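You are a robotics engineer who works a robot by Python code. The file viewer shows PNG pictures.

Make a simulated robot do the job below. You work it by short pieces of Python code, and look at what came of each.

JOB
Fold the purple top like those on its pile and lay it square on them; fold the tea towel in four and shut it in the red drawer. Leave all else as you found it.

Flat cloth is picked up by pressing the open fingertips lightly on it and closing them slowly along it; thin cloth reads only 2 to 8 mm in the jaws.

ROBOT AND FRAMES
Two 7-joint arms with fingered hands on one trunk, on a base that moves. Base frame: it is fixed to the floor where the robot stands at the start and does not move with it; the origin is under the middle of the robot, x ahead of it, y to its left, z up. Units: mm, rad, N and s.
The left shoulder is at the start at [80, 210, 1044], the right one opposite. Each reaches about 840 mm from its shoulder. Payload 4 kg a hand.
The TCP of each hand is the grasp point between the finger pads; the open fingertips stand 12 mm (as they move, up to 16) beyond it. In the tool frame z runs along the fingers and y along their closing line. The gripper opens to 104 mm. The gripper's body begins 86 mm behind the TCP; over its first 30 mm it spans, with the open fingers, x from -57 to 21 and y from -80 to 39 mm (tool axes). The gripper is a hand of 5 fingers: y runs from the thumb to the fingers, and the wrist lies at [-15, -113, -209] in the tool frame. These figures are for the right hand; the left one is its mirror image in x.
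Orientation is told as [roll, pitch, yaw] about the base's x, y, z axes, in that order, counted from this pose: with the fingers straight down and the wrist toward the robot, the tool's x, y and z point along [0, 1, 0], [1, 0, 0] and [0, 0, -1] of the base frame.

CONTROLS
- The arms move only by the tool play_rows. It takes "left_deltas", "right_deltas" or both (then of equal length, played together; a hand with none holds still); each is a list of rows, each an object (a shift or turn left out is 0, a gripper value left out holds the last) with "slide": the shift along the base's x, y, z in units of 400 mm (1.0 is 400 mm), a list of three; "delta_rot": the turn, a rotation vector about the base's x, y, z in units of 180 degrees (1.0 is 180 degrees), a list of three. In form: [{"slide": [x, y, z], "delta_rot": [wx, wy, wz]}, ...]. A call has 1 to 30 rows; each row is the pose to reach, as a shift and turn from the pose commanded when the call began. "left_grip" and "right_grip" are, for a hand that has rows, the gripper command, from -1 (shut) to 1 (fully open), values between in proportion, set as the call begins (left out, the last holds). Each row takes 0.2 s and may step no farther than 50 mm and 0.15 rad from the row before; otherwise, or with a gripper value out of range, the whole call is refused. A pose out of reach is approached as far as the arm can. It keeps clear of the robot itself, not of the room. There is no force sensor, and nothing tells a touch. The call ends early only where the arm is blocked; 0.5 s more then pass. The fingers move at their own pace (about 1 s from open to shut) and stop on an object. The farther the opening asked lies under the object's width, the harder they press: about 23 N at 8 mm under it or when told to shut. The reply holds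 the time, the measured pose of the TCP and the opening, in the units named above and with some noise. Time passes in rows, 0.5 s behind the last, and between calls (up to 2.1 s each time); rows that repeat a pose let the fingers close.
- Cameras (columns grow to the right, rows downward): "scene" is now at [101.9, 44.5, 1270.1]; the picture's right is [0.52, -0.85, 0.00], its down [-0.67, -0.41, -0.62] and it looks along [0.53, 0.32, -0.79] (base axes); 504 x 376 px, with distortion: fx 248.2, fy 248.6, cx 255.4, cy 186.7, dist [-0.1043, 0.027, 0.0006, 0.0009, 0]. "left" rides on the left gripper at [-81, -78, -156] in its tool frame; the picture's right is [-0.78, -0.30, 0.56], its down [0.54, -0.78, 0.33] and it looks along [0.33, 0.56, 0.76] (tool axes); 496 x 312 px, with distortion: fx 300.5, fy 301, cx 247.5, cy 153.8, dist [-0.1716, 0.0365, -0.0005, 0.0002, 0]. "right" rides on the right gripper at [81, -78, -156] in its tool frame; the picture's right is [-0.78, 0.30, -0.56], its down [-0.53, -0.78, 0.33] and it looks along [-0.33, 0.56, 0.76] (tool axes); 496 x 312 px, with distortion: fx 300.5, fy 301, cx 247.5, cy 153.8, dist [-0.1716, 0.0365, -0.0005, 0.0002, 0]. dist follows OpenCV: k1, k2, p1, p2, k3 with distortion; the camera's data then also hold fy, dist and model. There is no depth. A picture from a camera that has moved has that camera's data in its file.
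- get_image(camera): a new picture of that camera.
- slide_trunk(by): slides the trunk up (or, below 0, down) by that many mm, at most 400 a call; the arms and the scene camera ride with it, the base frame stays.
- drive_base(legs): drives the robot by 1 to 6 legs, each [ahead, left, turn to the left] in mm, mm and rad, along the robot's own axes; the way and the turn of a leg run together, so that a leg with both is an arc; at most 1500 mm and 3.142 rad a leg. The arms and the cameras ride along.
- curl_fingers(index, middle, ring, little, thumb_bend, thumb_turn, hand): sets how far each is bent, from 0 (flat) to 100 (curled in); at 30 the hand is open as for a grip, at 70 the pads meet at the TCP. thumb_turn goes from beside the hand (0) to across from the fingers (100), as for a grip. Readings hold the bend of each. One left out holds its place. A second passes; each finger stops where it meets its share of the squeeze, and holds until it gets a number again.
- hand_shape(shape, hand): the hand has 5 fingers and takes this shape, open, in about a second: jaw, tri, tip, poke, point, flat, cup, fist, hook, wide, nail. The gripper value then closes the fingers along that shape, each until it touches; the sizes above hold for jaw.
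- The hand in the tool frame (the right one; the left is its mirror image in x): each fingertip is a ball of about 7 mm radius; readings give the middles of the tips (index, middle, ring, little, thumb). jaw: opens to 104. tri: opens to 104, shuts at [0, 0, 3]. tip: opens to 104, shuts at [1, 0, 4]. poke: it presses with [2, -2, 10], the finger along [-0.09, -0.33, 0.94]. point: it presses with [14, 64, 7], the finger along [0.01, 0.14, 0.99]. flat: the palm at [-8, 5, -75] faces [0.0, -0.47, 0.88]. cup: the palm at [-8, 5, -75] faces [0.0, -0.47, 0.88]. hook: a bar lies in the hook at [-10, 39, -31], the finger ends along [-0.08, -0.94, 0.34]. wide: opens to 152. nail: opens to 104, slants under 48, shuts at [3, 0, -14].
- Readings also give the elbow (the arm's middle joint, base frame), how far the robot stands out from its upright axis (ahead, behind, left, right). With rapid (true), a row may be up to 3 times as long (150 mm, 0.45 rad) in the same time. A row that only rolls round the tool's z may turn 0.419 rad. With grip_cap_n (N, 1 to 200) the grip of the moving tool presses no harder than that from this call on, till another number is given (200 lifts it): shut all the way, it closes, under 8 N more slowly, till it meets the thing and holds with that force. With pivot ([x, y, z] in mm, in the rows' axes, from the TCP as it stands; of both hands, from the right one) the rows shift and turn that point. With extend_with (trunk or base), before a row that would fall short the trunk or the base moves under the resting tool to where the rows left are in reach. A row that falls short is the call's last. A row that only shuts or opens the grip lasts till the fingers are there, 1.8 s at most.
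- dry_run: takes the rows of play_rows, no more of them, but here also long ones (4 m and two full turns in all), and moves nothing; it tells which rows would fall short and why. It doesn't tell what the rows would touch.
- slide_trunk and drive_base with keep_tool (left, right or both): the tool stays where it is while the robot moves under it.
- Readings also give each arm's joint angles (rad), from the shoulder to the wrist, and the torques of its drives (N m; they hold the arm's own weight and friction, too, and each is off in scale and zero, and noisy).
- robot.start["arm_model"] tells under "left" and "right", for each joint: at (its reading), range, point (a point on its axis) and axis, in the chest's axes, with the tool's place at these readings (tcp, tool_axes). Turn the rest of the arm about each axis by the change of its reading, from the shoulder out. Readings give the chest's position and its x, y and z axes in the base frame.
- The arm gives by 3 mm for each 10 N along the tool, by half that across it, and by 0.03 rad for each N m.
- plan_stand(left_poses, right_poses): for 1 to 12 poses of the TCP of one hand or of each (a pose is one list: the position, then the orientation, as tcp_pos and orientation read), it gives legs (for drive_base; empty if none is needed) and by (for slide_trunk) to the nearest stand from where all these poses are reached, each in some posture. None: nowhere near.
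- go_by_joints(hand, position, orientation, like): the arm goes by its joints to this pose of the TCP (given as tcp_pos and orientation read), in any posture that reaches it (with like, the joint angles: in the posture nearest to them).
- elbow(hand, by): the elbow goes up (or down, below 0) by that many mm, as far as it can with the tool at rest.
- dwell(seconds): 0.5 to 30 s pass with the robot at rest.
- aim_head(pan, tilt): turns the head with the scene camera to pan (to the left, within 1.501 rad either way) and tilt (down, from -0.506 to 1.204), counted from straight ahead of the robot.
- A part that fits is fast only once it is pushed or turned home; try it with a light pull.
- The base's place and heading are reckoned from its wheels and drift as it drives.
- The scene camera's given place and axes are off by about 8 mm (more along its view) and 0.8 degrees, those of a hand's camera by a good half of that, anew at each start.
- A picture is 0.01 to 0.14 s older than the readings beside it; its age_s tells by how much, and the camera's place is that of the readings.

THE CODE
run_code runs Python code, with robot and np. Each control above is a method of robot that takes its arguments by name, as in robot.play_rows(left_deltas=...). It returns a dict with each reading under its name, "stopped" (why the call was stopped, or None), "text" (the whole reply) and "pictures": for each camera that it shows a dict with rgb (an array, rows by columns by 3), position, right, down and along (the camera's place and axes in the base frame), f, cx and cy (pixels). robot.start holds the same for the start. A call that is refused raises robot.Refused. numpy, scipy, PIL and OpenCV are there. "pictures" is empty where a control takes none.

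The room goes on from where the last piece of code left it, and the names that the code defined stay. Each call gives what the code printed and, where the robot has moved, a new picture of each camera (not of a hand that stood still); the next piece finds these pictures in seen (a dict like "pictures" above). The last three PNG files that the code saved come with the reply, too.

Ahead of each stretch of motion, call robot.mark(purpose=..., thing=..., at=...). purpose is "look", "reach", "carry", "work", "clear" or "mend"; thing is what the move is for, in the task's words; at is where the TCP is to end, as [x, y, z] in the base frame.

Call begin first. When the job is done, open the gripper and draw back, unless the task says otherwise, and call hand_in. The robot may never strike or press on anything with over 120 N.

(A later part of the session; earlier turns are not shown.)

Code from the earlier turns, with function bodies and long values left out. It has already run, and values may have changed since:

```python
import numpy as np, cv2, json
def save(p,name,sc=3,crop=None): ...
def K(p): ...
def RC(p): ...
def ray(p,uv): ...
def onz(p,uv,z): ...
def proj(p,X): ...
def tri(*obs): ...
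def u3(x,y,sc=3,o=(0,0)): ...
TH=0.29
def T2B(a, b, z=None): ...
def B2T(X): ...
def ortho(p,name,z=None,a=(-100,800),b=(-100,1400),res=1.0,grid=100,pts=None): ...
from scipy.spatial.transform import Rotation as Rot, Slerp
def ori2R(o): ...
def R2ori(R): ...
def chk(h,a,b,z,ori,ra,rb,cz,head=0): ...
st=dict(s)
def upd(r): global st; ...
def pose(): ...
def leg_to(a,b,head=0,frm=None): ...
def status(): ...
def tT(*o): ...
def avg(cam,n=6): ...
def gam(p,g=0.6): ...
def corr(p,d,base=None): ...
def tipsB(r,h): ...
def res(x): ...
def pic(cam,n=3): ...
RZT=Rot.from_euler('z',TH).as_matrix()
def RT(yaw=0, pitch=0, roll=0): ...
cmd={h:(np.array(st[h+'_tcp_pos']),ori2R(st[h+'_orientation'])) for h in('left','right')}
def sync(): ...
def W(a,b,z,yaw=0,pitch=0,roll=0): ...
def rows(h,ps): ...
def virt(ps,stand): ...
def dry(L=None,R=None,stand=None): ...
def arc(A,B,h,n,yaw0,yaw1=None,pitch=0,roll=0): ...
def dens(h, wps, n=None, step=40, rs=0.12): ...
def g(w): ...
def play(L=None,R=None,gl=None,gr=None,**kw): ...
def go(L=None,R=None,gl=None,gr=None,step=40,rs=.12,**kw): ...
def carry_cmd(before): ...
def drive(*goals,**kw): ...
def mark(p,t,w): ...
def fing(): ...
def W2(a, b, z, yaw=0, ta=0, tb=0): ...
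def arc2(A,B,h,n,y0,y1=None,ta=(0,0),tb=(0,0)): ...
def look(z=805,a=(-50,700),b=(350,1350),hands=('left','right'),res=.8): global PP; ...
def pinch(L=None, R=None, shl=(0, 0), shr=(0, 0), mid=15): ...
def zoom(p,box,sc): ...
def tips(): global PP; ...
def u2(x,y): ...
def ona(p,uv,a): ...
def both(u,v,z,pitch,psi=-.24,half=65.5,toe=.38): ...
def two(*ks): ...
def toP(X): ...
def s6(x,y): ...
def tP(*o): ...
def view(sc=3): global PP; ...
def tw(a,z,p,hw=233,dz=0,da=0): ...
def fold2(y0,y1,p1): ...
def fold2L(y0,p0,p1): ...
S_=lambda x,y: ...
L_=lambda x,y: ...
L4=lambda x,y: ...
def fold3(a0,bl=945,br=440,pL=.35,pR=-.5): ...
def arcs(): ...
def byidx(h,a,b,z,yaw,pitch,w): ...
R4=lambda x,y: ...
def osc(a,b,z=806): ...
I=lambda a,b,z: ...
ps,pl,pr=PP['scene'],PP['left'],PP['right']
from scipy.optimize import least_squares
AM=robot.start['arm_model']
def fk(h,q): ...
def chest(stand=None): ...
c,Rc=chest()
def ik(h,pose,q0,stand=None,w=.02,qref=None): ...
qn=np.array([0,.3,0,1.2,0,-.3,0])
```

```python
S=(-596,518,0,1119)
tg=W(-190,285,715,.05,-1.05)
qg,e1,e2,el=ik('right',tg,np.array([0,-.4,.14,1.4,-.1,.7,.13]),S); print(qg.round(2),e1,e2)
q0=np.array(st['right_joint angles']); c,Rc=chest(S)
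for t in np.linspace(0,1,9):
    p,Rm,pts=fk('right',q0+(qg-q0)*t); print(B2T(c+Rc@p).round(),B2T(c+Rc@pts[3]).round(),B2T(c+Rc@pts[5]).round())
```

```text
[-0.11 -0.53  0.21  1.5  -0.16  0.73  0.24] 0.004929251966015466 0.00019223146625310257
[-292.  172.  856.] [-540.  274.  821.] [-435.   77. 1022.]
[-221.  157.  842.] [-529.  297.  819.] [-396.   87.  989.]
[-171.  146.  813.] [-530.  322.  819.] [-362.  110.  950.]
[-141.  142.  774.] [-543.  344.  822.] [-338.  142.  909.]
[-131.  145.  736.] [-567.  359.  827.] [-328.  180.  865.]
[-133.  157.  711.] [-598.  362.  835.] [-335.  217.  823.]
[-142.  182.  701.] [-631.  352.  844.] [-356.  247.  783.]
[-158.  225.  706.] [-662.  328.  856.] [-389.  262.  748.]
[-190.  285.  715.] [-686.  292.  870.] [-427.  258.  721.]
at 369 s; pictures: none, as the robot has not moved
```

```python
mark('reach','red drawer',W(-28,292,648))
upd(robot.slide_trunk(by=-65)); sync()
upd(robot.go_by_joints(hand='right',position=[float(v) for v in tg[0]],orientation=[float(v) for v in R2ori(tg[1])],like=[float(v) for v in qg])); sync()
Rw=[W(-120,291,692,0,-1.1),W(-78,292,673,0,-1.1)]
t=dry(None,Rw+[W(-28,292,648,0,-1.1),W(-200,292,648,0,-1.1),W(-370,292,648,0,-1.1)]); print(t[:300])
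if t.startswith('every'): go(None,Rw,gr=34,step=36)
status(); fing()
pr2=pic('right',6); ps=pic('scene',6); save(gam(pr2,.7),'r.png',3)
```

```text
every row is in reach
right fingertips at the last pose, as now bent (base frame): [[130.0, 258.0, 674.0], [135.0, 241.0, 674.0], [137.0, 224.0, 677.0], [132.0, 207.0, 684.0], [103.0, 243.0, 617.0]]
t 376.1 robot [-600.385  519.264    0.001] chest z 1118.1 out [547.0, 270.0, 482.0, 290.0]
left [-182.7  606.2  858.9] [ 0.002 -0.599 -0.444] w 43.8 elb [-559.  930.  898.] q [ 1.69  0.7  -2.27  2.28 -0.1  -0.62  0.65]
right [-77.1 292.2 673.4] [-0.006 -1.1    0.008] w 35.1 elb [-573.  307.  821.] q [-0.09 -0.1   0.2   1.06 -0.16  0.8   0.15]
left 43.8 [[-161.0, 590.0, 872.0], [-154.0, 605.0, 872.0], [-149.0, 621.0, 875.0], [-148.0, 636.0, 887.0], [-204.0, 616.0, 839.0]] dz 1.0 tq [0.42, 3.26, 2.5, 6.37, -0.47, 1.13, -0.05]
right 35.1 [[-63.0, 298.0, 692.0], [-62.0, 281.0, 693.0], [-65.0, 264.0, 697.0], [-76.0, 249.0, 703.0], [-86.0, 292.0, 652.0]] dz 0.4 tq [-0.34, 3.14, -0.69, 5.77, 0.16, 1.21, 0.15]
at 376 s; pictures: scene, right, left, r.png
```

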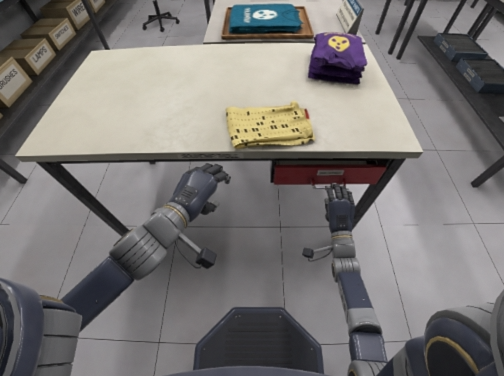

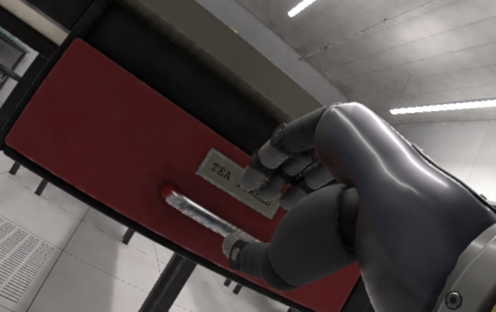

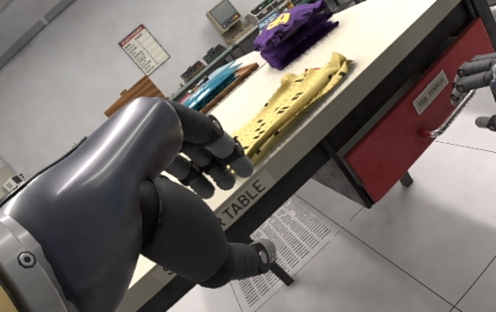

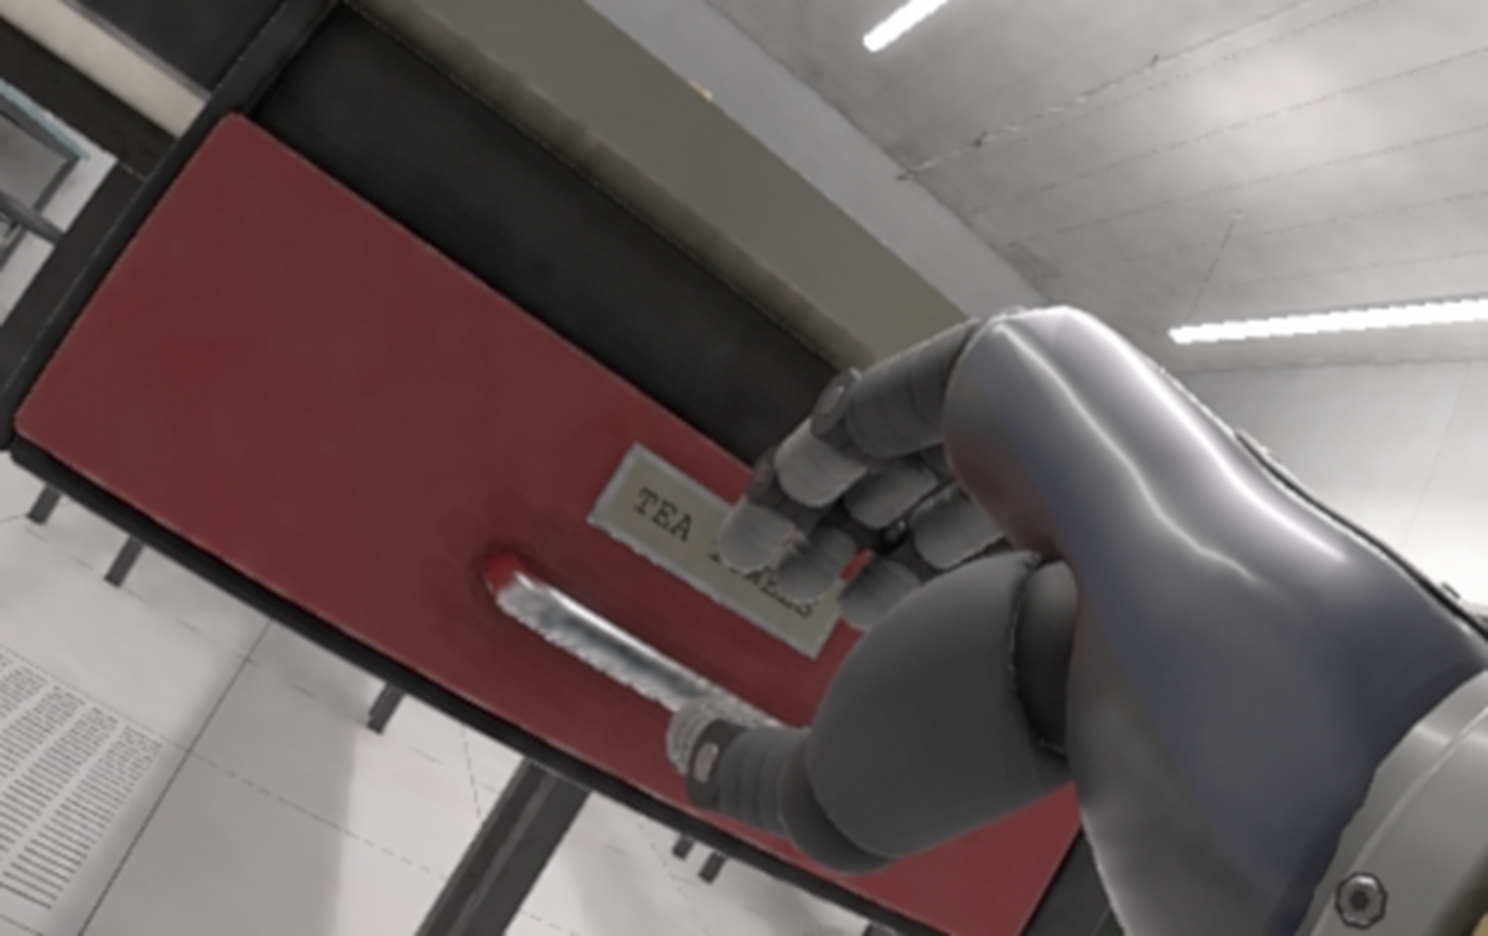

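```python
print(ona(pr2,u3(600,643),-31).round(1),ona(pr2,u3(680,688),-31).round(1),ona(pr2,u3(522,597),-31).round(1))
print('label TL',tT((pr2,u3(638,443)),(pr,u2(410,264)),(pl,u2(859,265))))
print('label BL',tT((pr2,u3(587,520)),(pr,u2(396,279)),(pl,u2(870,289))))
print('BL',tT((pr2,u3(12,428)),(pr,u2(291,208)),(pl,u2(783,455))))
print('barL',tT((pr2,u3(520,595)),(pr,u2(356,300)),(pl,u2(905,326))))
```

```text
[-31.  305.6 652.4] [-31.  280.5 652.5] [-31.  328.9 652.6]
label TL (array([ -0. , 318.6, 703.7]), array([0.6, 0.7, 0.8]))
label BL (array([  0.7, 319.1, 677.6]), array([0.7, 0.5, 0.4]))
BL (array([  8.8, 462.4, 615.5]), array([1. , 1.6, 1.1]))
barL (array([-30.5, 327.7, 651.1]), array([2.3, 3. , 0.9]))
at 376 s; pictures: none, as the robot has not moved
```

```python
go(None,[W(-50,292,661,0,-1.1),W(-28,292,651,0,-1.1)],step=18)
play(None,[cmd['right']],gr=0,grip_cap_n=200)
fing()
mark('work','red drawer',W(-300,292,651))
play(None,[W(-28-d,292,651,0,-1.1) for d in (6,18,40,68,98,128,156,178,190)])
fing()
ps=pic('scene',6); pl=pic('left',4); save(gam(ps,.7),'a.png',3); save(gam(pl,.7),'l.png',2)
```

```text
left 43.8 [[-161.0, 590.0, 871.0], [-153.0, 605.0, 871.0], [-149.0, 621.0, 875.0], [-148.0, 636.0, 887.0], [-203.0, 616.0, 839.0]] dz 0.9 tq [0.41, 3.06, 2.6, 6.38, -0.45, 1.0, -0.08]
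right 0.1 [[-20.0, 296.0, 650.0], [-22.0, 283.0, 651.0], [-22.0, 265.0, 652.0], [-33.0, 250.0, 661.0], [-28.0, 293.0, 641.0]] dz -1.9 tq [1.33, 4.7, -0.05, 4.77, 0.44, 1.49, 0.45]
left 43.8 [[-161.0, 589.0, 871.0], [-153.0, 604.0, 871.0], [-149.0, 620.0, 875.0], [-148.0, 636.0, 887.0], [-203.0, 616.0, 839.0]] dz 0.9 tq [0.02, 2.45, 2.79, 6.03, -0.41, 1.06, -0.09]
right 0.1 [[-213.0, 299.0, 649.0], [-214.0, 282.0, 648.0], [-216.0, 265.0, 652.0], [-225.0, 250.0, 661.0], [-220.0, 292.0, 640.0]] dz -2.9 tq [-1.87, -1.08, -2.09, 5.75, -0.55, 2.25, 0.6]
at 381 s; pictures: scene, right, a.png, l.png
```

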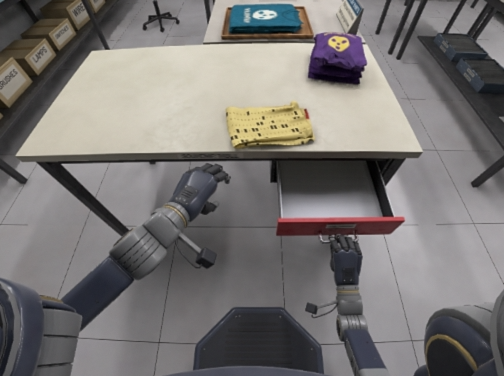

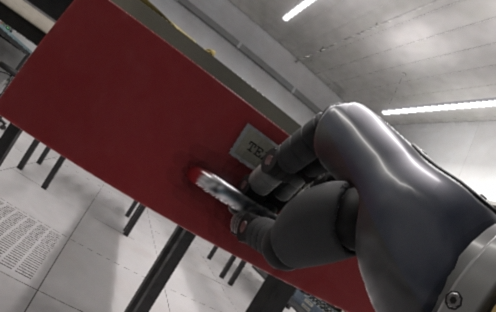

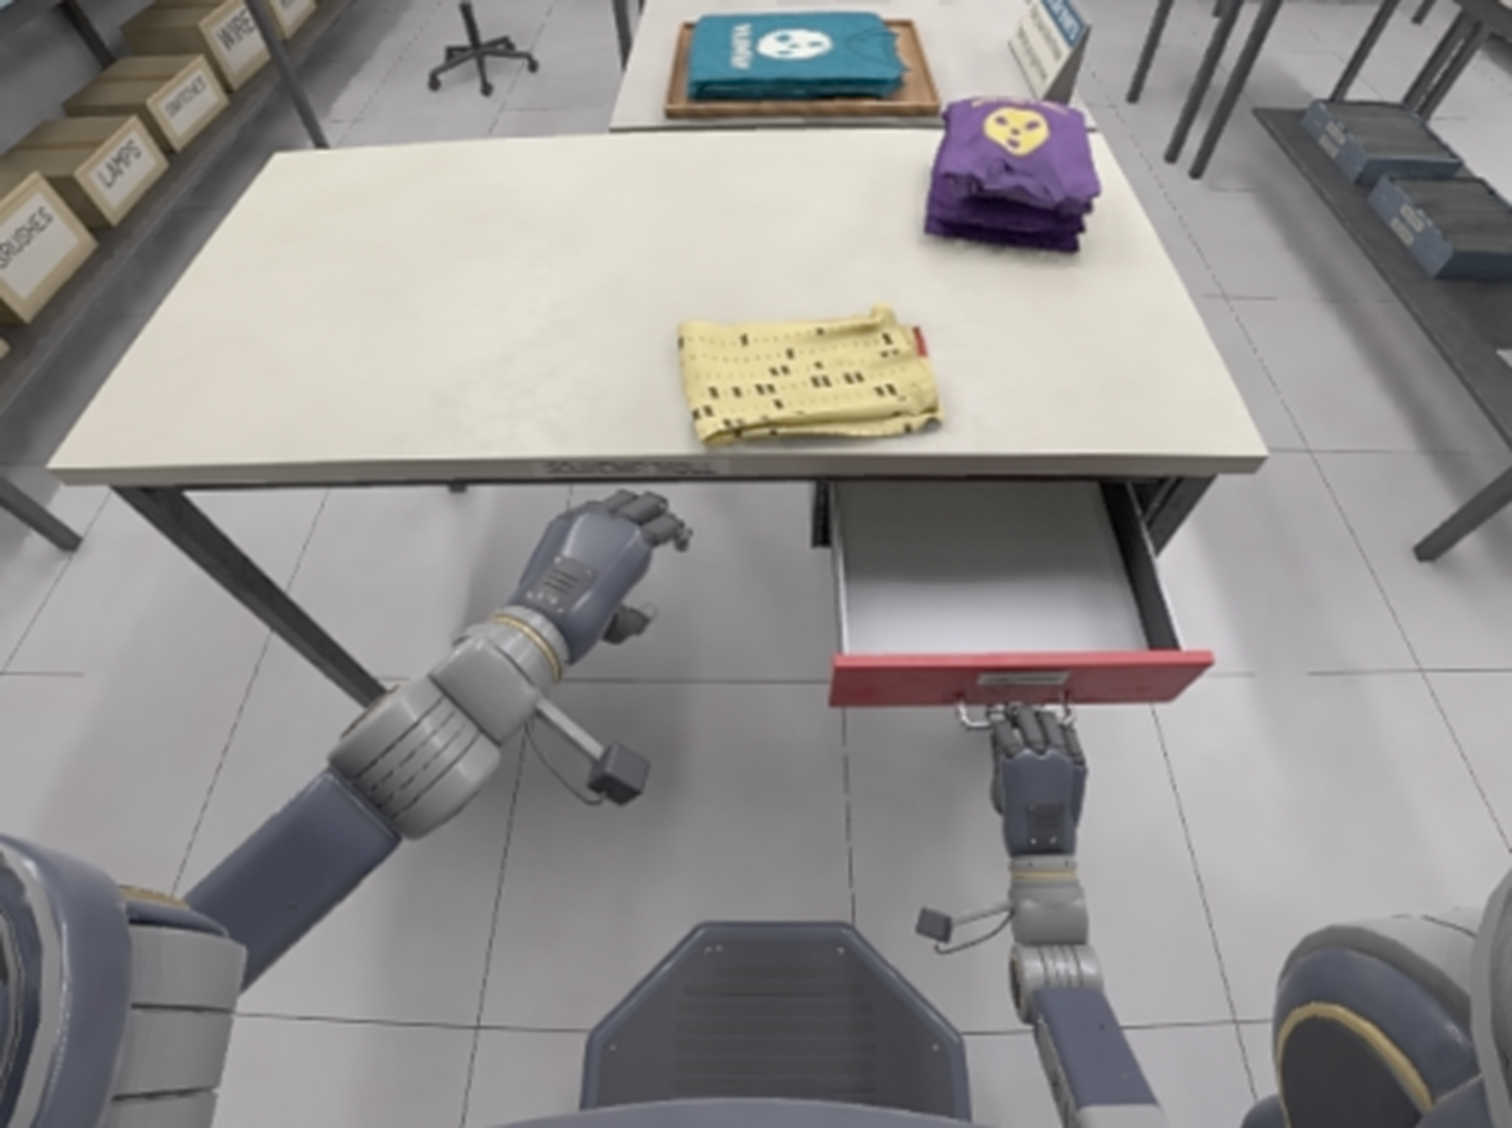

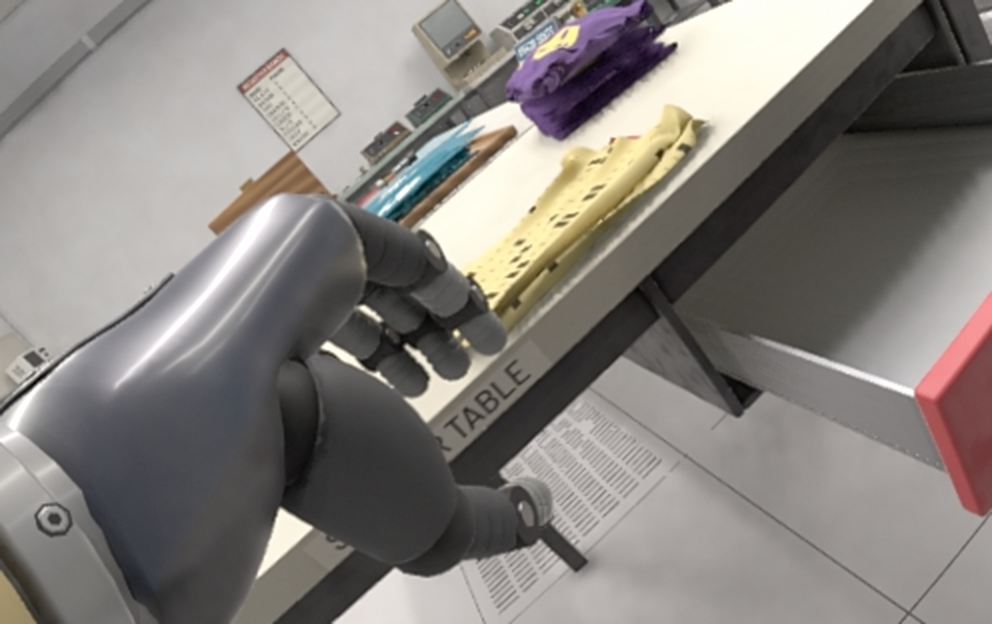

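```python
for seg in ([205,225,243,255],[268,282,294,302]):
    play(None,[W(-28-d,292,649.5,0,-1.1) for d in seg])
    p=B2T(st['right_tcp_pos']); print(p.round(1),st['right_width'],st['right_joint torques'])
    if p[0]-(-28-seg[-1])>4 or st['right_width']>3: break
ps=pic('scene',6); pl=pic('left',4); save(gam(ps,.6),'a.png',5,crop=(220,90,490,330)); save(gam(pl,.6),'l.png',2)
```

```text
[-282.9  291.8  648.7] 0.1 [-0.51, -4.3, -1.88, 3.45, -0.35, 1.42, 0.47]
[-330.1  292.7  648.7] 0.1 [-0.33, -5.15, -0.89, 3.44, 0.16, 1.94, 0.54]
at 384 s; pictures: scene, right, a.png, l.png
```

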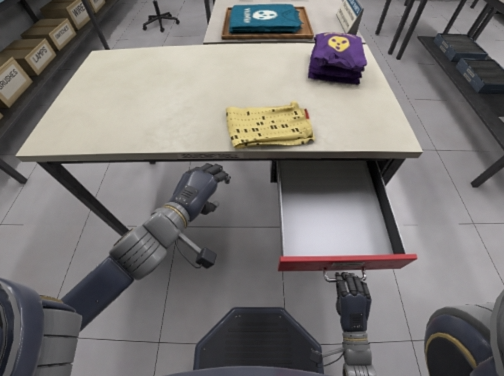

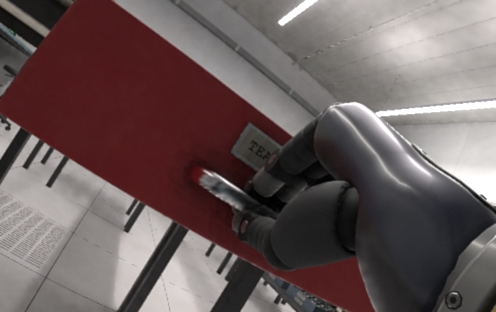

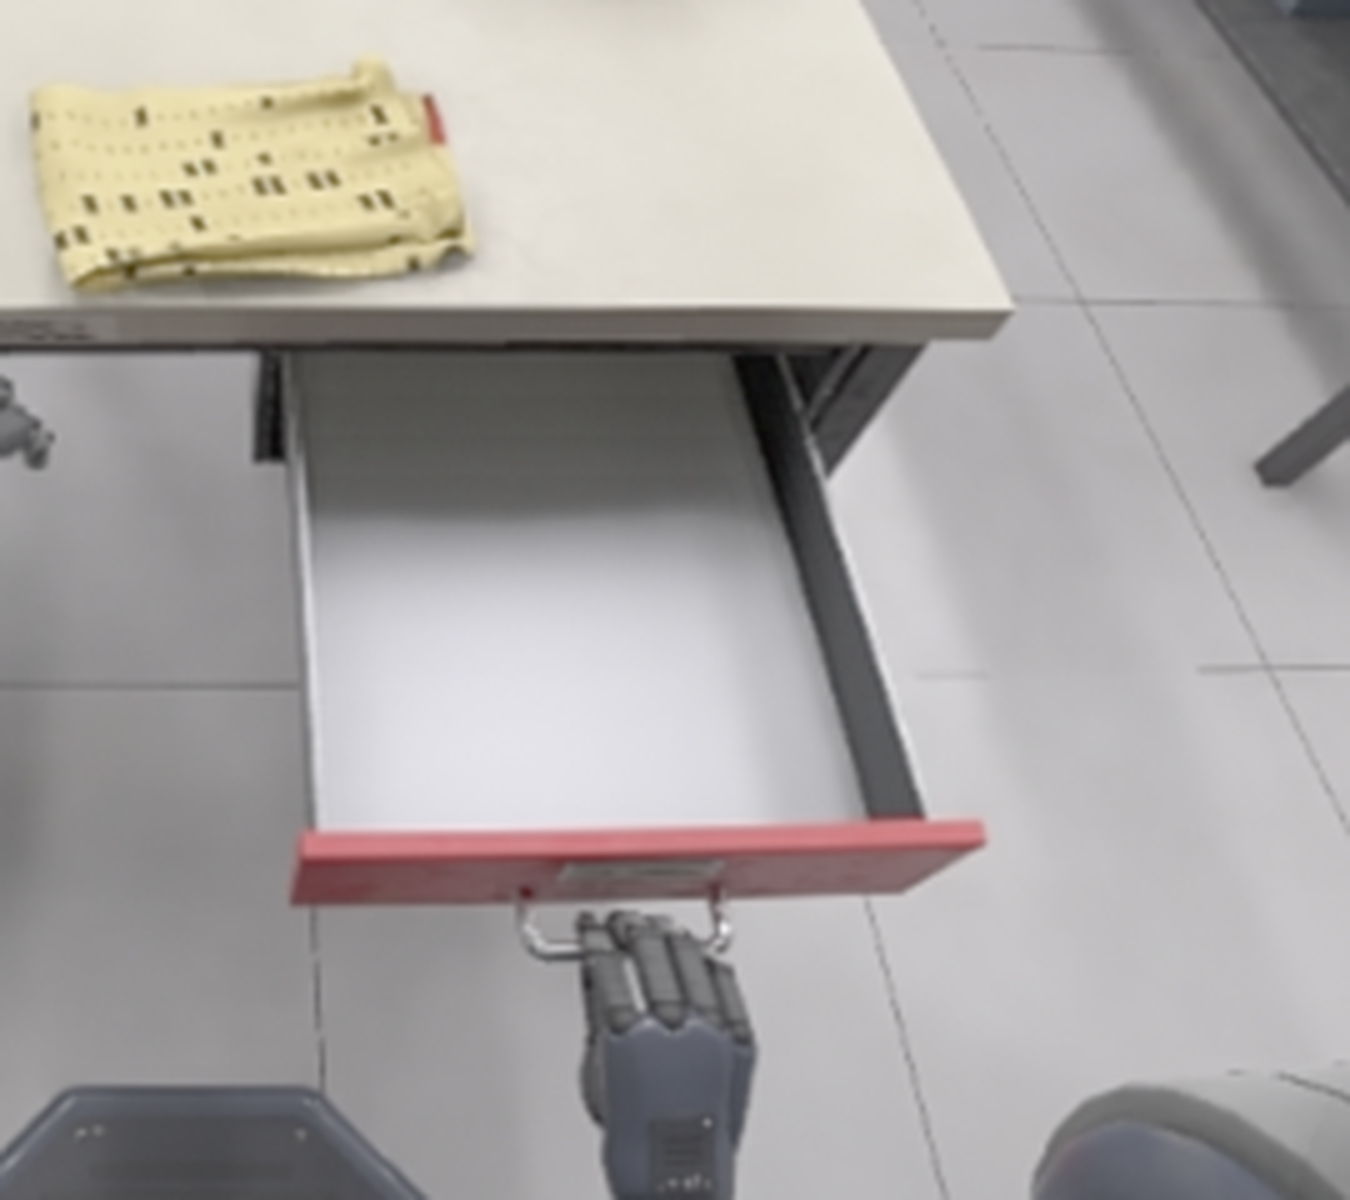

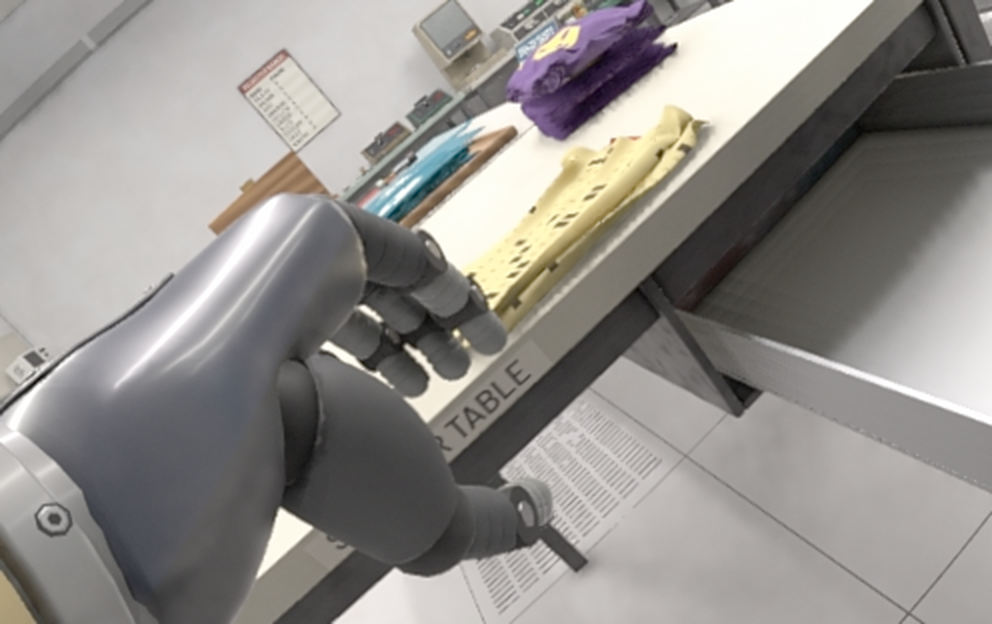

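```python
def lineA(*obs):
    A=[];B=[]
    for p,uv in obs:
        o,d=ray(p,uv); o=B2T(o); d=RZT.T@d; n=np.array([d[2],-d[1]]); n/=np.linalg.norm(n); A.append(n); B.append(n@o[1:])
    return np.linalg.lstsq(np.array(A),np.array(B),rcond=None)[0].round(1)
S5=lambda x,y:(220+(x+.5)/5-.5,90+(y+.5)/5-.5)
print('left top',lineA((ps,S5(305,650)),(pl,u2(900,382))))
print('right top',lineA((ps,S5(868,640)),(pl,u2(950,66))))
print('right floor',lineA((ps,S5(818,650)),(pl,u2(950,127))))
for uv in [(318,650),(818,650)]: print(B2T(onz(ps,S5(*uv),625)).round())
for uv in [(305,833),(982,822),(303,853),(985,842)]: print(B2T(onz(ps,S5(*uv),712)).round())
print('back corner',B2T(onz(pl,u2(862,132),625)).round())
ortho(gam(ps,.9),'o.png',z=808,a=(-40,260),b=(290,660),grid=25,res=.33);
```

```text
left top [452.7 708.9]
right top [117.6 700.8]
right floor [111.9 633.5]
[-141.  436.  625.]
[-145.  107.  625.]
[-289.  458.  712.]
[-291.   92.  712.]
[-300.  460.  712.]
[-302.   94.  712.]
back corner [162.  95. 625.]
at 384 s; pictures: o.png
```

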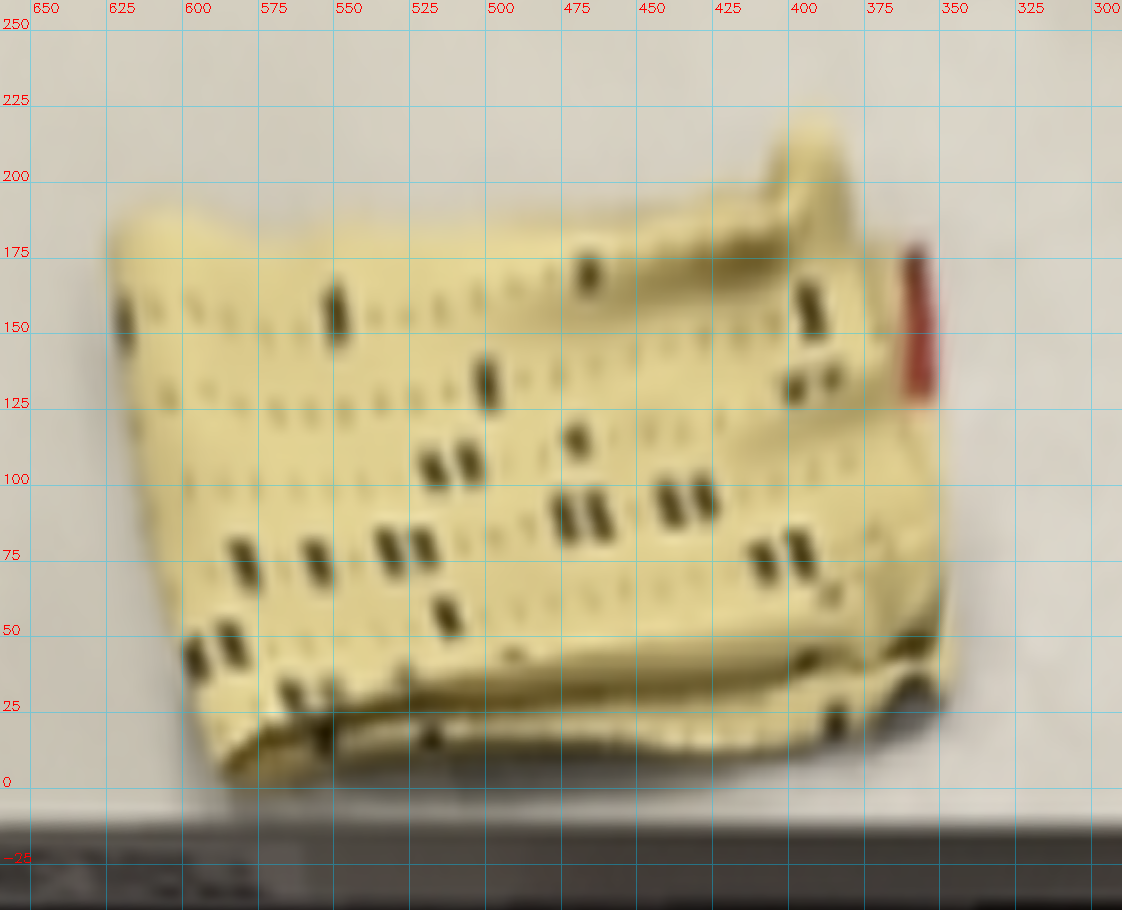

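```python
YL,YR=-.2,.2
IL=lambda a,z,w=104,p=-.95:byidx('left',a,552,z,YL,p,w)
IR=lambda a,z,w=104,p=-.95:byidx('right',a,394,z,YR,p,w)
def carry(bl=352,br=182):
    L=[];R=[]
    for a,z,p,f in [(-22,860,-.95,0),(-35,940,-.7,0),(-90,985,-.55,.15),(-200,940,-.45,.7),(-275,860,-.35,1),(-280,800,-.25,1),(-215,745,-.1,1),(-145,685,.05,1),(-105,650,.15,1)]:
        y=.2+.12*f; L.append(W(a,558+(bl-558)*f,z,-y,p)); R.append(W(a,388+(br-388)*f,z,y,p))
    return L,R
Lc,Rc_=carry()
Ls=[IL(-60,870),IL(-30,860),IL(40,845),IL(50,814),IL(8,814),W(-14,558,806,YL,-.95)]
Rs=[W(-385,300,690,0,-1.1),W(-350,350,830,.1,-1.0),IR(50,845),IR(64,814),IR(8,814),W(-14,388,806,YR,-.95)]
for stand in [None,(-600,450,0,1119),(-600,400,0,1119),(-620,400,0,1180)]:
    print(stand,[l[:260] for l in dry(Ls+Lc,Rs+Rc_,stand=stand).split('\n') if 'fingertips' not in l])
```

```text
None ['right hand would fall short: row 3, 4 (row 3: joint 1 at its end (1 is at the shoulder); short by 14.0 mm and 0.0 rad; another posture of the arm reaches the last pose; with extend_with the robot looks for a place from which the rows are in reach)']
(-600, 450, 0, 1119) ['left hand would fall short: row 11 (row 11: the arm would meet the other arm; short by 110.0 mm and 0.087 rad; another posture of the arm reaches the last pose; with extend_with the robot looks for a place from which the rows are in reach)', 'right hand would fall short: row 10, 11 (row 10: joint 1, 2 at its end (1 is at the shoulder); short by 114.0 mm and 0.087 rad; another posture of the arm reaches the last pose; with extend_with the robot looks for a place from which the rows are in reach)']
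(-600, 400, 0, 1119) ['right hand would fall short: row 9, 10, 11, 12, 13, 14, 15 (row 9: joint 5, 7 at its end (1 is at the shoulder); short by 30.0 mm and 0.052 rad; another posture of the arm reaches the last pose; with extend_with the robot looks for a place from which the rows ']
(-620, 400, 0, 1180) ['every row is in reach']
at 384 s; pictures: scene
```

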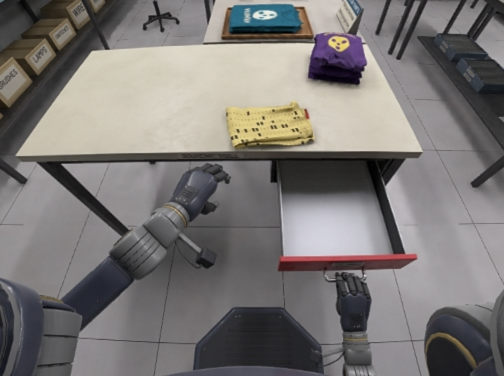

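```python
tailR=[IR(50,845),IR(64,814),IR(8,814),W(-14,388,806,YR,-.95)]
opts={'a':[W(-372,292,672,0,-1.1),W(-345,292,800,0,-1.0),W(-200,300,840,.05,-1.0)],
'b':[W(-372,292,672,0,-1.1),W(-345,270,800,0,-1.0),W(-150,300,850,.2,-1.0)],
'c':[W(-372,292,672,0,-1.1),W(-345,300,800,.15,-1.0),W(-200,340,840,.2,-1.0)],
'd':[W(-372,292,672,0,-1.1),W(-345,292,820,0,-.8),W(-200,320,860,.15,-.8)]}
for k,o in opts.items():
    print(k,[l[:260] for l in dry([Ls[0]]+Ls+Lc,o+tailR+Rc_).split('\n') if 'fingertips' not in l])
q=np.array(st['right_joint angles']); print(q)
for w in opts['a']+tailR+Rc_:
    q,e1,e2,el=ik('right',w,q); print(q.round(2),round(e1,1),round(e2,2),el.round())
q=np.array(st['left_joint angles']); print(q)
for w in Ls+Lc:
    q,e1,e2,el=ik('left',w,q); print(q.round(2),round(e1,1),round(e2,2),el.round())
```

```text
a ['right hand would fall short: row 10 (row 10: joint 5 at its end (1 is at the shoulder); short by 75.0 mm and 0.175 rad; another posture of the arm reaches the last pose; with extend_with the robot looks for a place from which the rows are in reach)']
b ['right hand would fall short: row 4, 5 (row 4: joint 1 at its end (1 is at the shoulder); short by 16.0 mm and 0.0 rad; another posture of the arm reaches the last pose; with extend_with the robot looks for a place from which the rows are in reach)']
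c ['right hand would fall short: row 9, 10, 11 (row 9: joint 5 at its end (1 is at the shoulder); short by 11.0 mm and 0.035 rad; another posture of the arm reaches the last pose; with extend_with the robot looks for a place from which the rows are in reach)']
d ['right hand would fall short: row 3, 4, 5 (row 3: joint 1, 2 at its end (1 is at the shoulder); short by 139.0 mm and 0.14 rad; another posture of the arm reaches the last pose; with extend_with the robot looks for a place from which the rows are in reach)']
[-0.035 -0.677  0.115  1.155 -0.047  1.276  0.086]
[-0.02 -0.83  0.11  1.26 -0.04  1.31  0.1 ] 0.0 0.0 [-754.  306.  928.]
[ 0.25 -1.13  0.18  1.93 -0.39  0.93  0.44] 0.1 0.0 [-791.  381. 1007.]
[-0.   -0.71  0.15  2.06 -0.47  0.35  0.56] 0.0 0.0 [-731.  311.  902.]
[ 0.04  0.08 -0.08  1.46 -1.2   0.17  1.21] 0.1 0.01 [-515.  307.  816.]
[-0.08  0.13  0.06  1.31 -0.88  0.23  0.86] 0.0 0.0 [-500.  312.  817.]
[-0.07 -0.05  0.04  1.49 -0.79  0.23  0.79] 0.0 0.0 [-556.  307.  818.]
[-0.09 -0.01  0.03  1.57 -1.29  0.14  1.29] 0.1 0.01 [-542.  308.  817.]
[-0.07 -0.01  0.02  1.75 -2.33  0.2   2.35] 0.2 0.01 [-542.  308.  817.]
[-0.62  0.29  0.68  2.01 -2.84  0.94  2.73] 1.1 0.06 [-471.  360.  825.]
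[ 0.06  0.41  0.02  2.21 -2.84  1.44  2.98] 0.6 0.03 [-420.  303.  833.]
[ 0.45  0.22  0.34  2.34 -2.29  1.76  2.59] 0.0 0.0 [-475.  295.  820.]
[ 0.65  0.04  0.54  2.21 -2.09  1.88  2.17] 0.0 0.0 [-518.  321.  816.]
[ 0.61 -0.09  0.49  2.13 -2.2   1.74  2.05] 0.0 0.0 [-552.  343.  820.]
[ 0.46  0.02  0.34  1.92 -2.5   1.55  2.15] 0.0 0.0 [-529.  321.  816.]
[ 0.35  0.21  0.24  1.57 -2.73  1.4   2.24] 0.0 0.0 [-477.  298.  819.]
[ 0.32  0.36  0.19  1.31 -2.84  1.32  2.29] 0.0 0.0 [-437.  286.  829.]
[ 1.689  0.703 -2.267  2.276 -0.098 -0.621  0.653]
[ 1.41  0.4  -2.24  1.79 -1.34 -0.66  1.66] 0.1 0.0 [-517.  857.  845.]
[ 1.33  0.31 -2.05  1.68 -1.4  -0.53  1.68] 0.0 0.0 [-515.  831.  835.]
[ 0.76  0.5  -1.62  1.43 -1.32 -0.6   1.87] 0.0 0.0 [-431.  844.  855.]
[ 0.68  0.53 -1.62  1.29 -1.43 -0.64  2.06] 0.0 0.0 [-416.  841.  859.]
[ 0.89  0.48 -1.83  1.43 -1.44 -0.69  2.  ] 0.0 0.0 [-447.  853.  854.]
[ 0.81  0.52 -1.72  1.5  -1.26 -0.67  1.82] 0.0 0.0 [-431.  852.  859.]
[ 0.82  0.59 -1.72  1.68 -1.01 -0.73  1.59] 0.0 0.0 [-421.  866.  870.]
[ 0.64  0.97 -1.53  1.93 -0.17 -1.1   1.18] 0.0 0.0 [-337.  893.  947.]
[ 0.44  1.12 -1.34  2.06  0.14 -1.47  1.1 ] 0.0 0.0 [-288.  862.  984.]
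[-0.06  1.07 -1.41  2.02  0.02 -1.81  1.31] 0.0 0.0 [-259.  735.  971.]
[-0.33  0.94 -1.48  1.84 -0.05 -1.84  1.47] 0.0 0.0 [-286.  669.  940.]
[-0.3   0.85 -1.53  1.74 -0.04 -1.72  1.51] 0.0 0.0 [-300.  683.  920.]
[-0.2   0.85 -1.47  1.51  0.12 -1.44  1.38] 0.0 0.0 [-297.  705.  919.]
[-0.24  0.9  -1.38  1.12  0.34 -1.16  1.17] 0.0 0.0 [-291.  693.  928.]
[-0.36  0.95 -1.29  0.78  0.52 -1.    0.98] 0.0 0.0 [-289.  663.  939.]
at 384 s; pictures: scene
```

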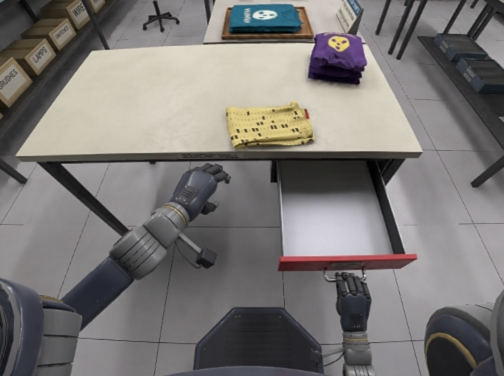

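```python
qm=np.array([-1.0,.55,1.9,1.6,1.2,-.6,-1.6])
tgR=W(-95,388,850,YR,-.95)
qg,e1,e2,el=ik('right',tgR,qm); print(qg.round(2),e1,e2,el.round())
q=qg.copy()
for w in tailR+Rc_:
    q,e1,e2,el=ik('right',w,q); print(' ',q.round(2),round(e1,1),round(e2,2),el.round())
q0,_,_,_=ik('right',W(-360,292,800,0,-1.0),np.array([0,-1.0,.1,1.9,-.1,.9,.1])); print(q0.round(2))
c,Rc=chest()
for t in np.linspace(0,1,11):
    p,Rm,pts=fk('right',q0+(qg-q0)*t); print(B2T(c+Rc@p).round(),B2T(c+Rc@pts[3]).round(),B2T(c+Rc@pts[5]).round())
```

```text
[-1.62  0.76  2.25  1.93  1.15 -0.9  -1.79] 0.022847466840229005 0.00022741204198560198 [-548.  524.  909.]
  [-1.09  0.73  1.87  1.46  1.12 -0.87 -1.97] 0.0 0.0 [-444.  500.  898.]
  [-1.    0.72  1.85  1.31  1.19 -0.87 -2.1 ] 0.0 0.0 [-428.  490.  895.]
  [-1.22  0.72  2.08  1.49  1.23 -0.96 -2.08] 0.0 0.0 [-467.  508.  898.]
  [-1.21  0.78  2.    1.57  1.11 -0.92 -1.97] 0.0 0.0 [-462.  518.  909.]
  [-1.24  0.86  1.97  1.75  0.94 -0.94 -1.8 ] 0.0 0.0 [-464.  535.  926.]
  [-1.14  1.22  1.74  2.02  0.13 -1.11 -1.45] 0.0 0.0 [-422.  575. 1018.]
  [-1.06  1.37  1.53  2.21 -0.27 -1.43 -1.35] 0.0 0.0 [-395.  575. 1057.]
  [-0.36  1.71  1.84  2.34 -0.63 -1.99 -2.19] 0.1 0.0 [-251.  433. 1164.]
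  [ 0.2   1.69  2.13  2.21 -0.96 -1.99 -2.78] 0.0 0.0 [-226.  267. 1162.]
  [ 0.18  1.57  2.26  2.13 -0.84 -1.84 -2.8 ] 0.0 0.0 [-222.  271. 1130.]
  [ 0.    1.59  2.34  1.92 -0.76 -1.44 -2.57] 0.0 0.0 [-221.  324. 1136.]
  [-0.08  1.51  2.37  1.57 -0.83 -1.08 -2.28] 0.0 0.0 [-222.  347. 1112.]
  [-0.08  1.42  2.35  1.31 -0.98 -0.9  -2.02] 0.0 0.0 [-224.  349. 1087.]
[ 0.44 -1.13  0.25  1.92 -0.59  1.07  0.61]
[-360.  292.  800.] [-772.  431. 1007.] [-597.  277.  817.]
[-317.  181.  822.] [-765.  375.  955.] [-554.  204.  826.]
[-267.   96.  873.] [-737.  326.  909.] [-497.  155.  848.]
[-225.   38.  929.] [-692.  293.  870.] [-439.  130.  876.]
[-190.    7.  968.] [-637.  280.  841.] [-387.  125.  905.]
[-156.    1.  978.] [-582.  290.  823.] [-346.  136.  928.]
[-120.   24.  962.] [-535.  322.  817.] [-317.  156.  940.]
[-85.  80. 930.] [-505.  370.  823.] [-298.  186.  940.]
[-62. 168. 894.] [-497.  426.  841.] [-291.  225.  927.]
[-63. 276. 866.] [-512.  480.  870.] [-298.  273.  905.]
[-95. 388. 850.] [-548.  524.  909.] [-323.  326.  879.]
at 384 s; pictures: none, as the robot has not moved
```

```python
for qm in (np.array([1.0,.55,-1.6,1.7,-1.0,-.6,1.4]),np.array([.7,.3,-.8,1.9,-.6,-.3,.9])):
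    qg,e1,e2,el=ik('right',tgR,qm); print(qg.round(2),round(e1,2),round(e2,3),el.round())
    q=qg.copy()
    for w in tailR+Rc_:
        q,e1,e2,el=ik('right',w,q); print(' ',q.round(2),round(e1,1),round(e2,2),el.round())
    for t in np.linspace(0,1,11):
        p,Rm,pts=fk('right',q0+(qg-q0)*t); print(B2T(c+Rc@p).round(),B2T(c+Rc@pts[3]).round(),B2T(c+Rc@pts[5]).round())
```

```text
[ 1.46  0.76 -2.25  1.93 -1.23 -0.68  1.84] 0.03 0.001 [-512.   94.  907.]
  [ 1.01  0.78 -1.91  1.46 -1.32 -0.62  2.18] 0.0 0.0 [-420.  116.  909.]
  [ 0.92  0.78 -1.91  1.31 -1.42 -0.66  2.34] 0.0 0.0 [-403.  127.  908.]
  [ 1.12  0.76 -2.11  1.49 -1.43 -0.74  2.26] 0.0 0.0 [-441.  108.  907.]
  [ 1.08  0.8  -2.02  1.57 -1.27 -0.7   2.11] 0.0 0.0 [-430.  105.  914.]
  [ 1.1   0.9  -1.99  1.75 -1.03 -0.72  1.92] 0.0 0.0 [-426.   87.  937.]
  [ 0.95  1.43 -1.86  2.02 -0.13 -0.89  1.65] 0.0 0.0 [-362.   56. 1081.]
  [ 1.13  1.78 -1.74  2.21  0.34 -0.8   1.58] 0.0 0.0 [-413.   36. 1183.]
  [ 1.85  1.86 -1.92  2.34  0.18 -0.15  1.44] 0.0 0.0 [-616.   39. 1209.]
  [ 1.85  2.03 -2.46  2.2   1.18  0.41  0.2 ] 0.1 0.0 [-603.   60. 1265.]
  [ 1.85  1.8  -2.47  2.13  1.28  0.19 -0.03] 0.0 0.0 [-610.   34. 1200.]
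  [ 1.68  1.46 -2.23  1.91  1.05 -0.26  0.19] 0.0 0.0 [-569.   13. 1097.]
  [ 1.31  1.36 -2.19  1.57  1.18 -0.38  0.2 ] 0.0 0.0 [-460.   19. 1065.]
  [ 1.11  1.28 -2.13  1.31  1.38 -0.47  0.03] 0.0 0.0 [-406.   41. 1041.]
[-360.  292.  800.] [-772.  431. 1007.] [-597.  277.  817.]
[-277.  320.  814.] [-739.  439.  957.] [-515.  307.  806.]
[-200.  344.  850.] [-699.  436.  911.] [-435.  326.  818.]
[-137.  366.  898.] [-656.  421.  873.] [-368.  337.  848.]
[-93. 389. 947.] [-613.  393.  843.] [-319.  344.  884.]
[-66. 414. 984.] [-573.  353.  824.] [-287.  352.  918.]
[ -53.  436. 1000.] [-540.  305.  817.] [-271.  360.  940.]
[-50. 451. 991.] [-516.  250.  822.] [-268.  366.  947.]
[-54. 452. 958.] [-503.  194.  839.] [-276.  365.  936.]
[-68. 431. 908.] [-502.  141.  868.] [-294.  353.  912.]
[-95. 388. 850.] [-512.   94.  907.] [-323.  326.  880.]
[-0.56 -0.3   0.35  1.93 -0.47 -0.06  0.57] 0.14 0.006 [-613.  259.  835.]
  [-0.3   0.09  0.3   1.46 -1.29  0.2   1.26] 0.1 0.01 [-515.  317.  816.]
  [-0.38  0.14  0.41  1.31 -1.03  0.27  0.96] 0.0 0.0 [-500.  326.  817.]
  [-0.36 -0.05  0.31  1.49 -0.74  0.22  0.75] 0.0 0.0 [-556.  302.  818.]
  [-0.37 -0.01  0.31  1.57 -1.27  0.14  1.28] 0.1 0.01 [-542.  307.  817.]
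  [-0.35 -0.01  0.29  1.75 -2.34  0.2   2.35] 0.2 0.01 [-542.  307.  817.]
  [-0.8   0.34  0.9   2.01 -2.84  0.95  2.65] 1.0 0.05 [-471.  383.  830.]
  [ 0.06  0.41  0.02  2.21 -2.84  1.44  2.98] 0.6 0.03 [-420.  303.  833.]
  [ 0.44  0.22  0.35  2.34 -2.29  1.76  2.59] 0.0 0.0 [-475.  295.  820.]
  [ 0.65  0.04  0.54  2.21 -2.09  1.88  2.17] 0.0 0.0 [-518.  321.  816.]
  [ 0.61 -0.09  0.49  2.13 -2.2   1.74  2.05] 0.0 0.0 [-552.  343.  820.]
  [ 0.45  0.02  0.34  1.92 -2.5   1.55  2.15] 0.0 0.0 [-529.  321.  816.]
  [ 0.35  0.21  0.24  1.57 -2.73  1.4   2.24] 0.0 0.0 [-477.  298.  819.]
  [ 0.32  0.36  0.19  1.31 -2.84  1.32  2.29] 0.0 0.0 [-437.  286.  829.]
[-360.  292.  800.] [-772.  431. 1007.] [-597.  277.  817.]
[-334.  278.  794.] [-773.  403.  984.] [-571.  259.  814.]
[-306.  268.  791.] [-769.  374.  962.] [-542.  245.  813.]
[-275.  264.  791.] [-761.  348.  941.] [-511.  237.  815.]
[-244.  265.  794.] [-748.  323.  921.] [-480.  235.  818.]
[-213.  272.  800.] [-731.  302.  902.] [-448.  238.  823.]
[-183.  285.  807.] [-711.  284.  886.] [-418.  247.  831.]
[-156.  303.  816.] [-688.  271.  870.] [-389.  261.  840.]
[-131.  327.  827.] [-664.  262.  857.] [-364.  279.  851.]
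[-111.  355.  838.] [-639.  258.  845.] [-342.  302.  864.]
[-95. 388. 850.] [-613.  259.  835.] [-324.  328.  879.]
at 384 s; pictures: none, as the robot has not moved
```

```python
play(None,[W(-28-d,292,649.5,0,-1.1) for d in (312,322,327)])
p=B2T(st['right_tcp_pos']); print(p.round(1),st['right_width'],st['right_joint torques'])
a0=p[0]
mark('clear','red drawer',W(a0-25,292,800))
play(None,[W(a0,292,650,0,-1.1)]*2,gr=34)
Rw=[W(a0-38,292,672,0,-1.1),W(a0-38,292,730,0,-1.05),W(a0-15,292,800,0,-1.0)]
t=dry(None,Rw); print(t[:300])
if t.startswith('every'):
    go(None,Rw,step=36)
    status()
    qg,e1,e2,el=ik('right',tgR,np.array([1.0,.55,-1.6,1.7,-1.0,-.6,1.4]))
    q0=np.array(st['right_joint angles']); c,Rc=chest()
    print([B2T(c+Rc@fk('right',q0+(qg-q0)*t)[0]).round().tolist() for t in np.linspace(0,1,9)])
```

```text
[-352.7  292.4  648. ] 0.1 [0.27, -5.73, -0.76, 3.6, 0.11, 1.86, 0.56]
every row is in reach
right fingertips at the last pose, as now bent (base frame): [[126.0, 255.0, 810.0], [129.0, 240.0, 810.0], [132.0, 224.0, 813.0], [128.0, 206.0, 821.0], [109.0, 245.0, 781.0]]
t 389.1 robot [-600.356  519.36     0.001] chest z 1117.4 out [467.0, 270.0, 482.0, 544.0]
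left [-182.3  604.4  859.1] [ 0.003 -0.599 -0.446] w 43.8 elb [-559.  926.  897.] q [ 1.69  0.7  -2.27  2.27 -0.1  -0.62  0.65]
right [-365.3  291.6  798.9] [-0.    -1.006  0.   ] w 34.6 elb [-620.   47. 1009.] q [-1.18 -1.13 -0.26  1.9   1.15  1.59 -0.8 ]
[[-368.0, 292.0, 797.0], [-390.0, 462.0, 835.0], [-383.0, 591.0, 939.0], [-378.0, 668.0, 1037.0], [-366.0, 717.0, 1070.0], [-315.0, 734.0, 1032.0], [-221.0, 687.0, 956.0], [-129.0, 561.0, 886.0], [-95.0, 388.0, 850.0]]
at 389 s; pictures: scene, right
```

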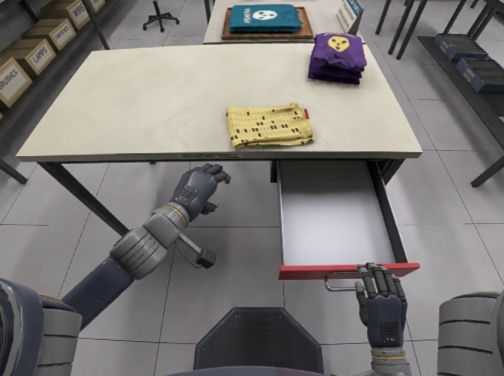

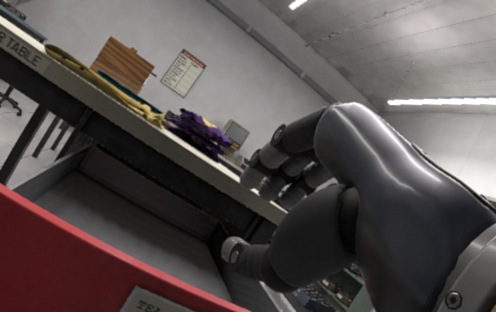

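```python
Lc,Rc_=carry()
head=[W(-250,320,835,.1,-1.0),W(-130,370,850,YR,-.95),W(-40,388,830,YR,-.95)]
for stand in [None,(-600,519,0,1180),(-600,519,0,1230),(-600,450,0,1180),(-620,400,0,1180)]:
    print(stand,[l[:200] for l in dry([Ls[0]]+Ls+Lc,head+tailR+Rc_,stand=stand).split('\n') if 'fingertips' not in l])
q=np.array(st['right_joint angles'])
for w in head+tailR+Rc_:
    q,e1,e2,el=ik('right',w,q); print(' ',q.round(2),round(e1,1),round(e2,2),el.round())
```

```text
None ['right hand would fall short: row 4, 5, 6 (row 4: joint 1 at its end (1 is at the shoulder); short by 19.0 mm and 0.0 rad; another posture of the arm reaches the last pose; with extend_with the robot l']
(-600, 519, 0, 1180) ['right hand would fall short: row 4, 5, 6, 16 (row 4: joint 1 at its end (1 is at the shoulder); short by 27.0 mm and 0.0 rad; another posture of the arm reaches the last pose; with extend_with the rob']
(-600, 519, 0, 1230) ['right hand would fall short: row 4, 5, 6, 7, 16 (row 4: joint 1 at its end (1 is at the shoulder); short by 38.0 mm and 0.0 rad; another posture of the arm reaches the last pose; with extend_with the ']
(-600, 450, 0, 1180) ['left hand would fall short: row 13 (row 13: the arm would meet the other arm; short by 41.0 mm and 0.07 rad; another posture of the arm reaches the last pose; with extend_with the robot looks for a pl', 'right hand would fall short: row 13 (row 13: the arm would meet the other arm; short by 41.0 mm and 0.07 rad; another posture of the arm reaches the last pose; with extend_with the robot looks for a p']
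(-620, 400, 0, 1180) ['every row is in reach']
  [-1.38 -1.11  0.17  2.08  1.42  1.23 -0.91] 0.0 0.0 [-576.   37. 1001.]
  [-1.74 -0.99  0.71  2.01  1.88  0.93 -1.11] 0.0 0.0 [-488.   51.  965.]
  [-1.85 -0.66  1.12  1.72  1.88  0.55 -1.25] 0.0 0.0 [-485.  119.  886.]
  [-1.85 -0.26  1.56  1.49  0.74  0.15 -0.49] 15.9 0.03 [-519.  230.  827.]
  [-1.85 -0.24  1.57  1.41  0.47  0.2  -0.23] 31.2 0.01 [-520.  235.  826.]
  [-1.5  -0.22  1.21  1.48  0.53  0.19 -0.32] 0.0 0.0 [-544.  237.  826.]
  [-1.67 -0.15  1.46  1.57  0.5   0.05 -0.35] 0.0 0.0 [-535.  259.  821.]
  [-1.6  -0.08  1.48  1.75  0.44 -0.16 -0.36] 0.0 0.0 [-539.  283.  818.]
  [-1.03  0.48  1.16  2.01  0.18 -0.98 -0.6 ] 0.0 0.0 [-469.  432.  848.]
  [-0.83  0.69  1.03  2.21  0.03 -1.51 -0.64] 0.0 0.0 [-411.  455.  879.]
  [-0.31  0.48  1.2   2.34  0.62 -1.99 -0.83] 0.0 0.0 [-401.  366.  847.]
  [-0.14  0.15  1.4   2.21  0.96 -1.99 -1.04] 0.0 0.0 [-483.  334.  820.]
  [-0.62  0.31  1.93  2.13  0.67 -1.99 -1.34] 0.1 0.0 [-453.  381.  834.]
  [-0.61  0.35  1.64  1.92  0.38 -1.72 -1.29] 0.0 0.0 [-446.  385.  836.]
  [-0.42  0.51  1.38  1.57  0.06 -1.49 -1.29] 0.0 0.0 [-397.  386.  854.]
  [-0.3   0.62  1.26  1.3  -0.12 -1.35 -1.24] 0.0 0.0 [-365.  377.  870.]
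at 389 s; pictures: scene
```

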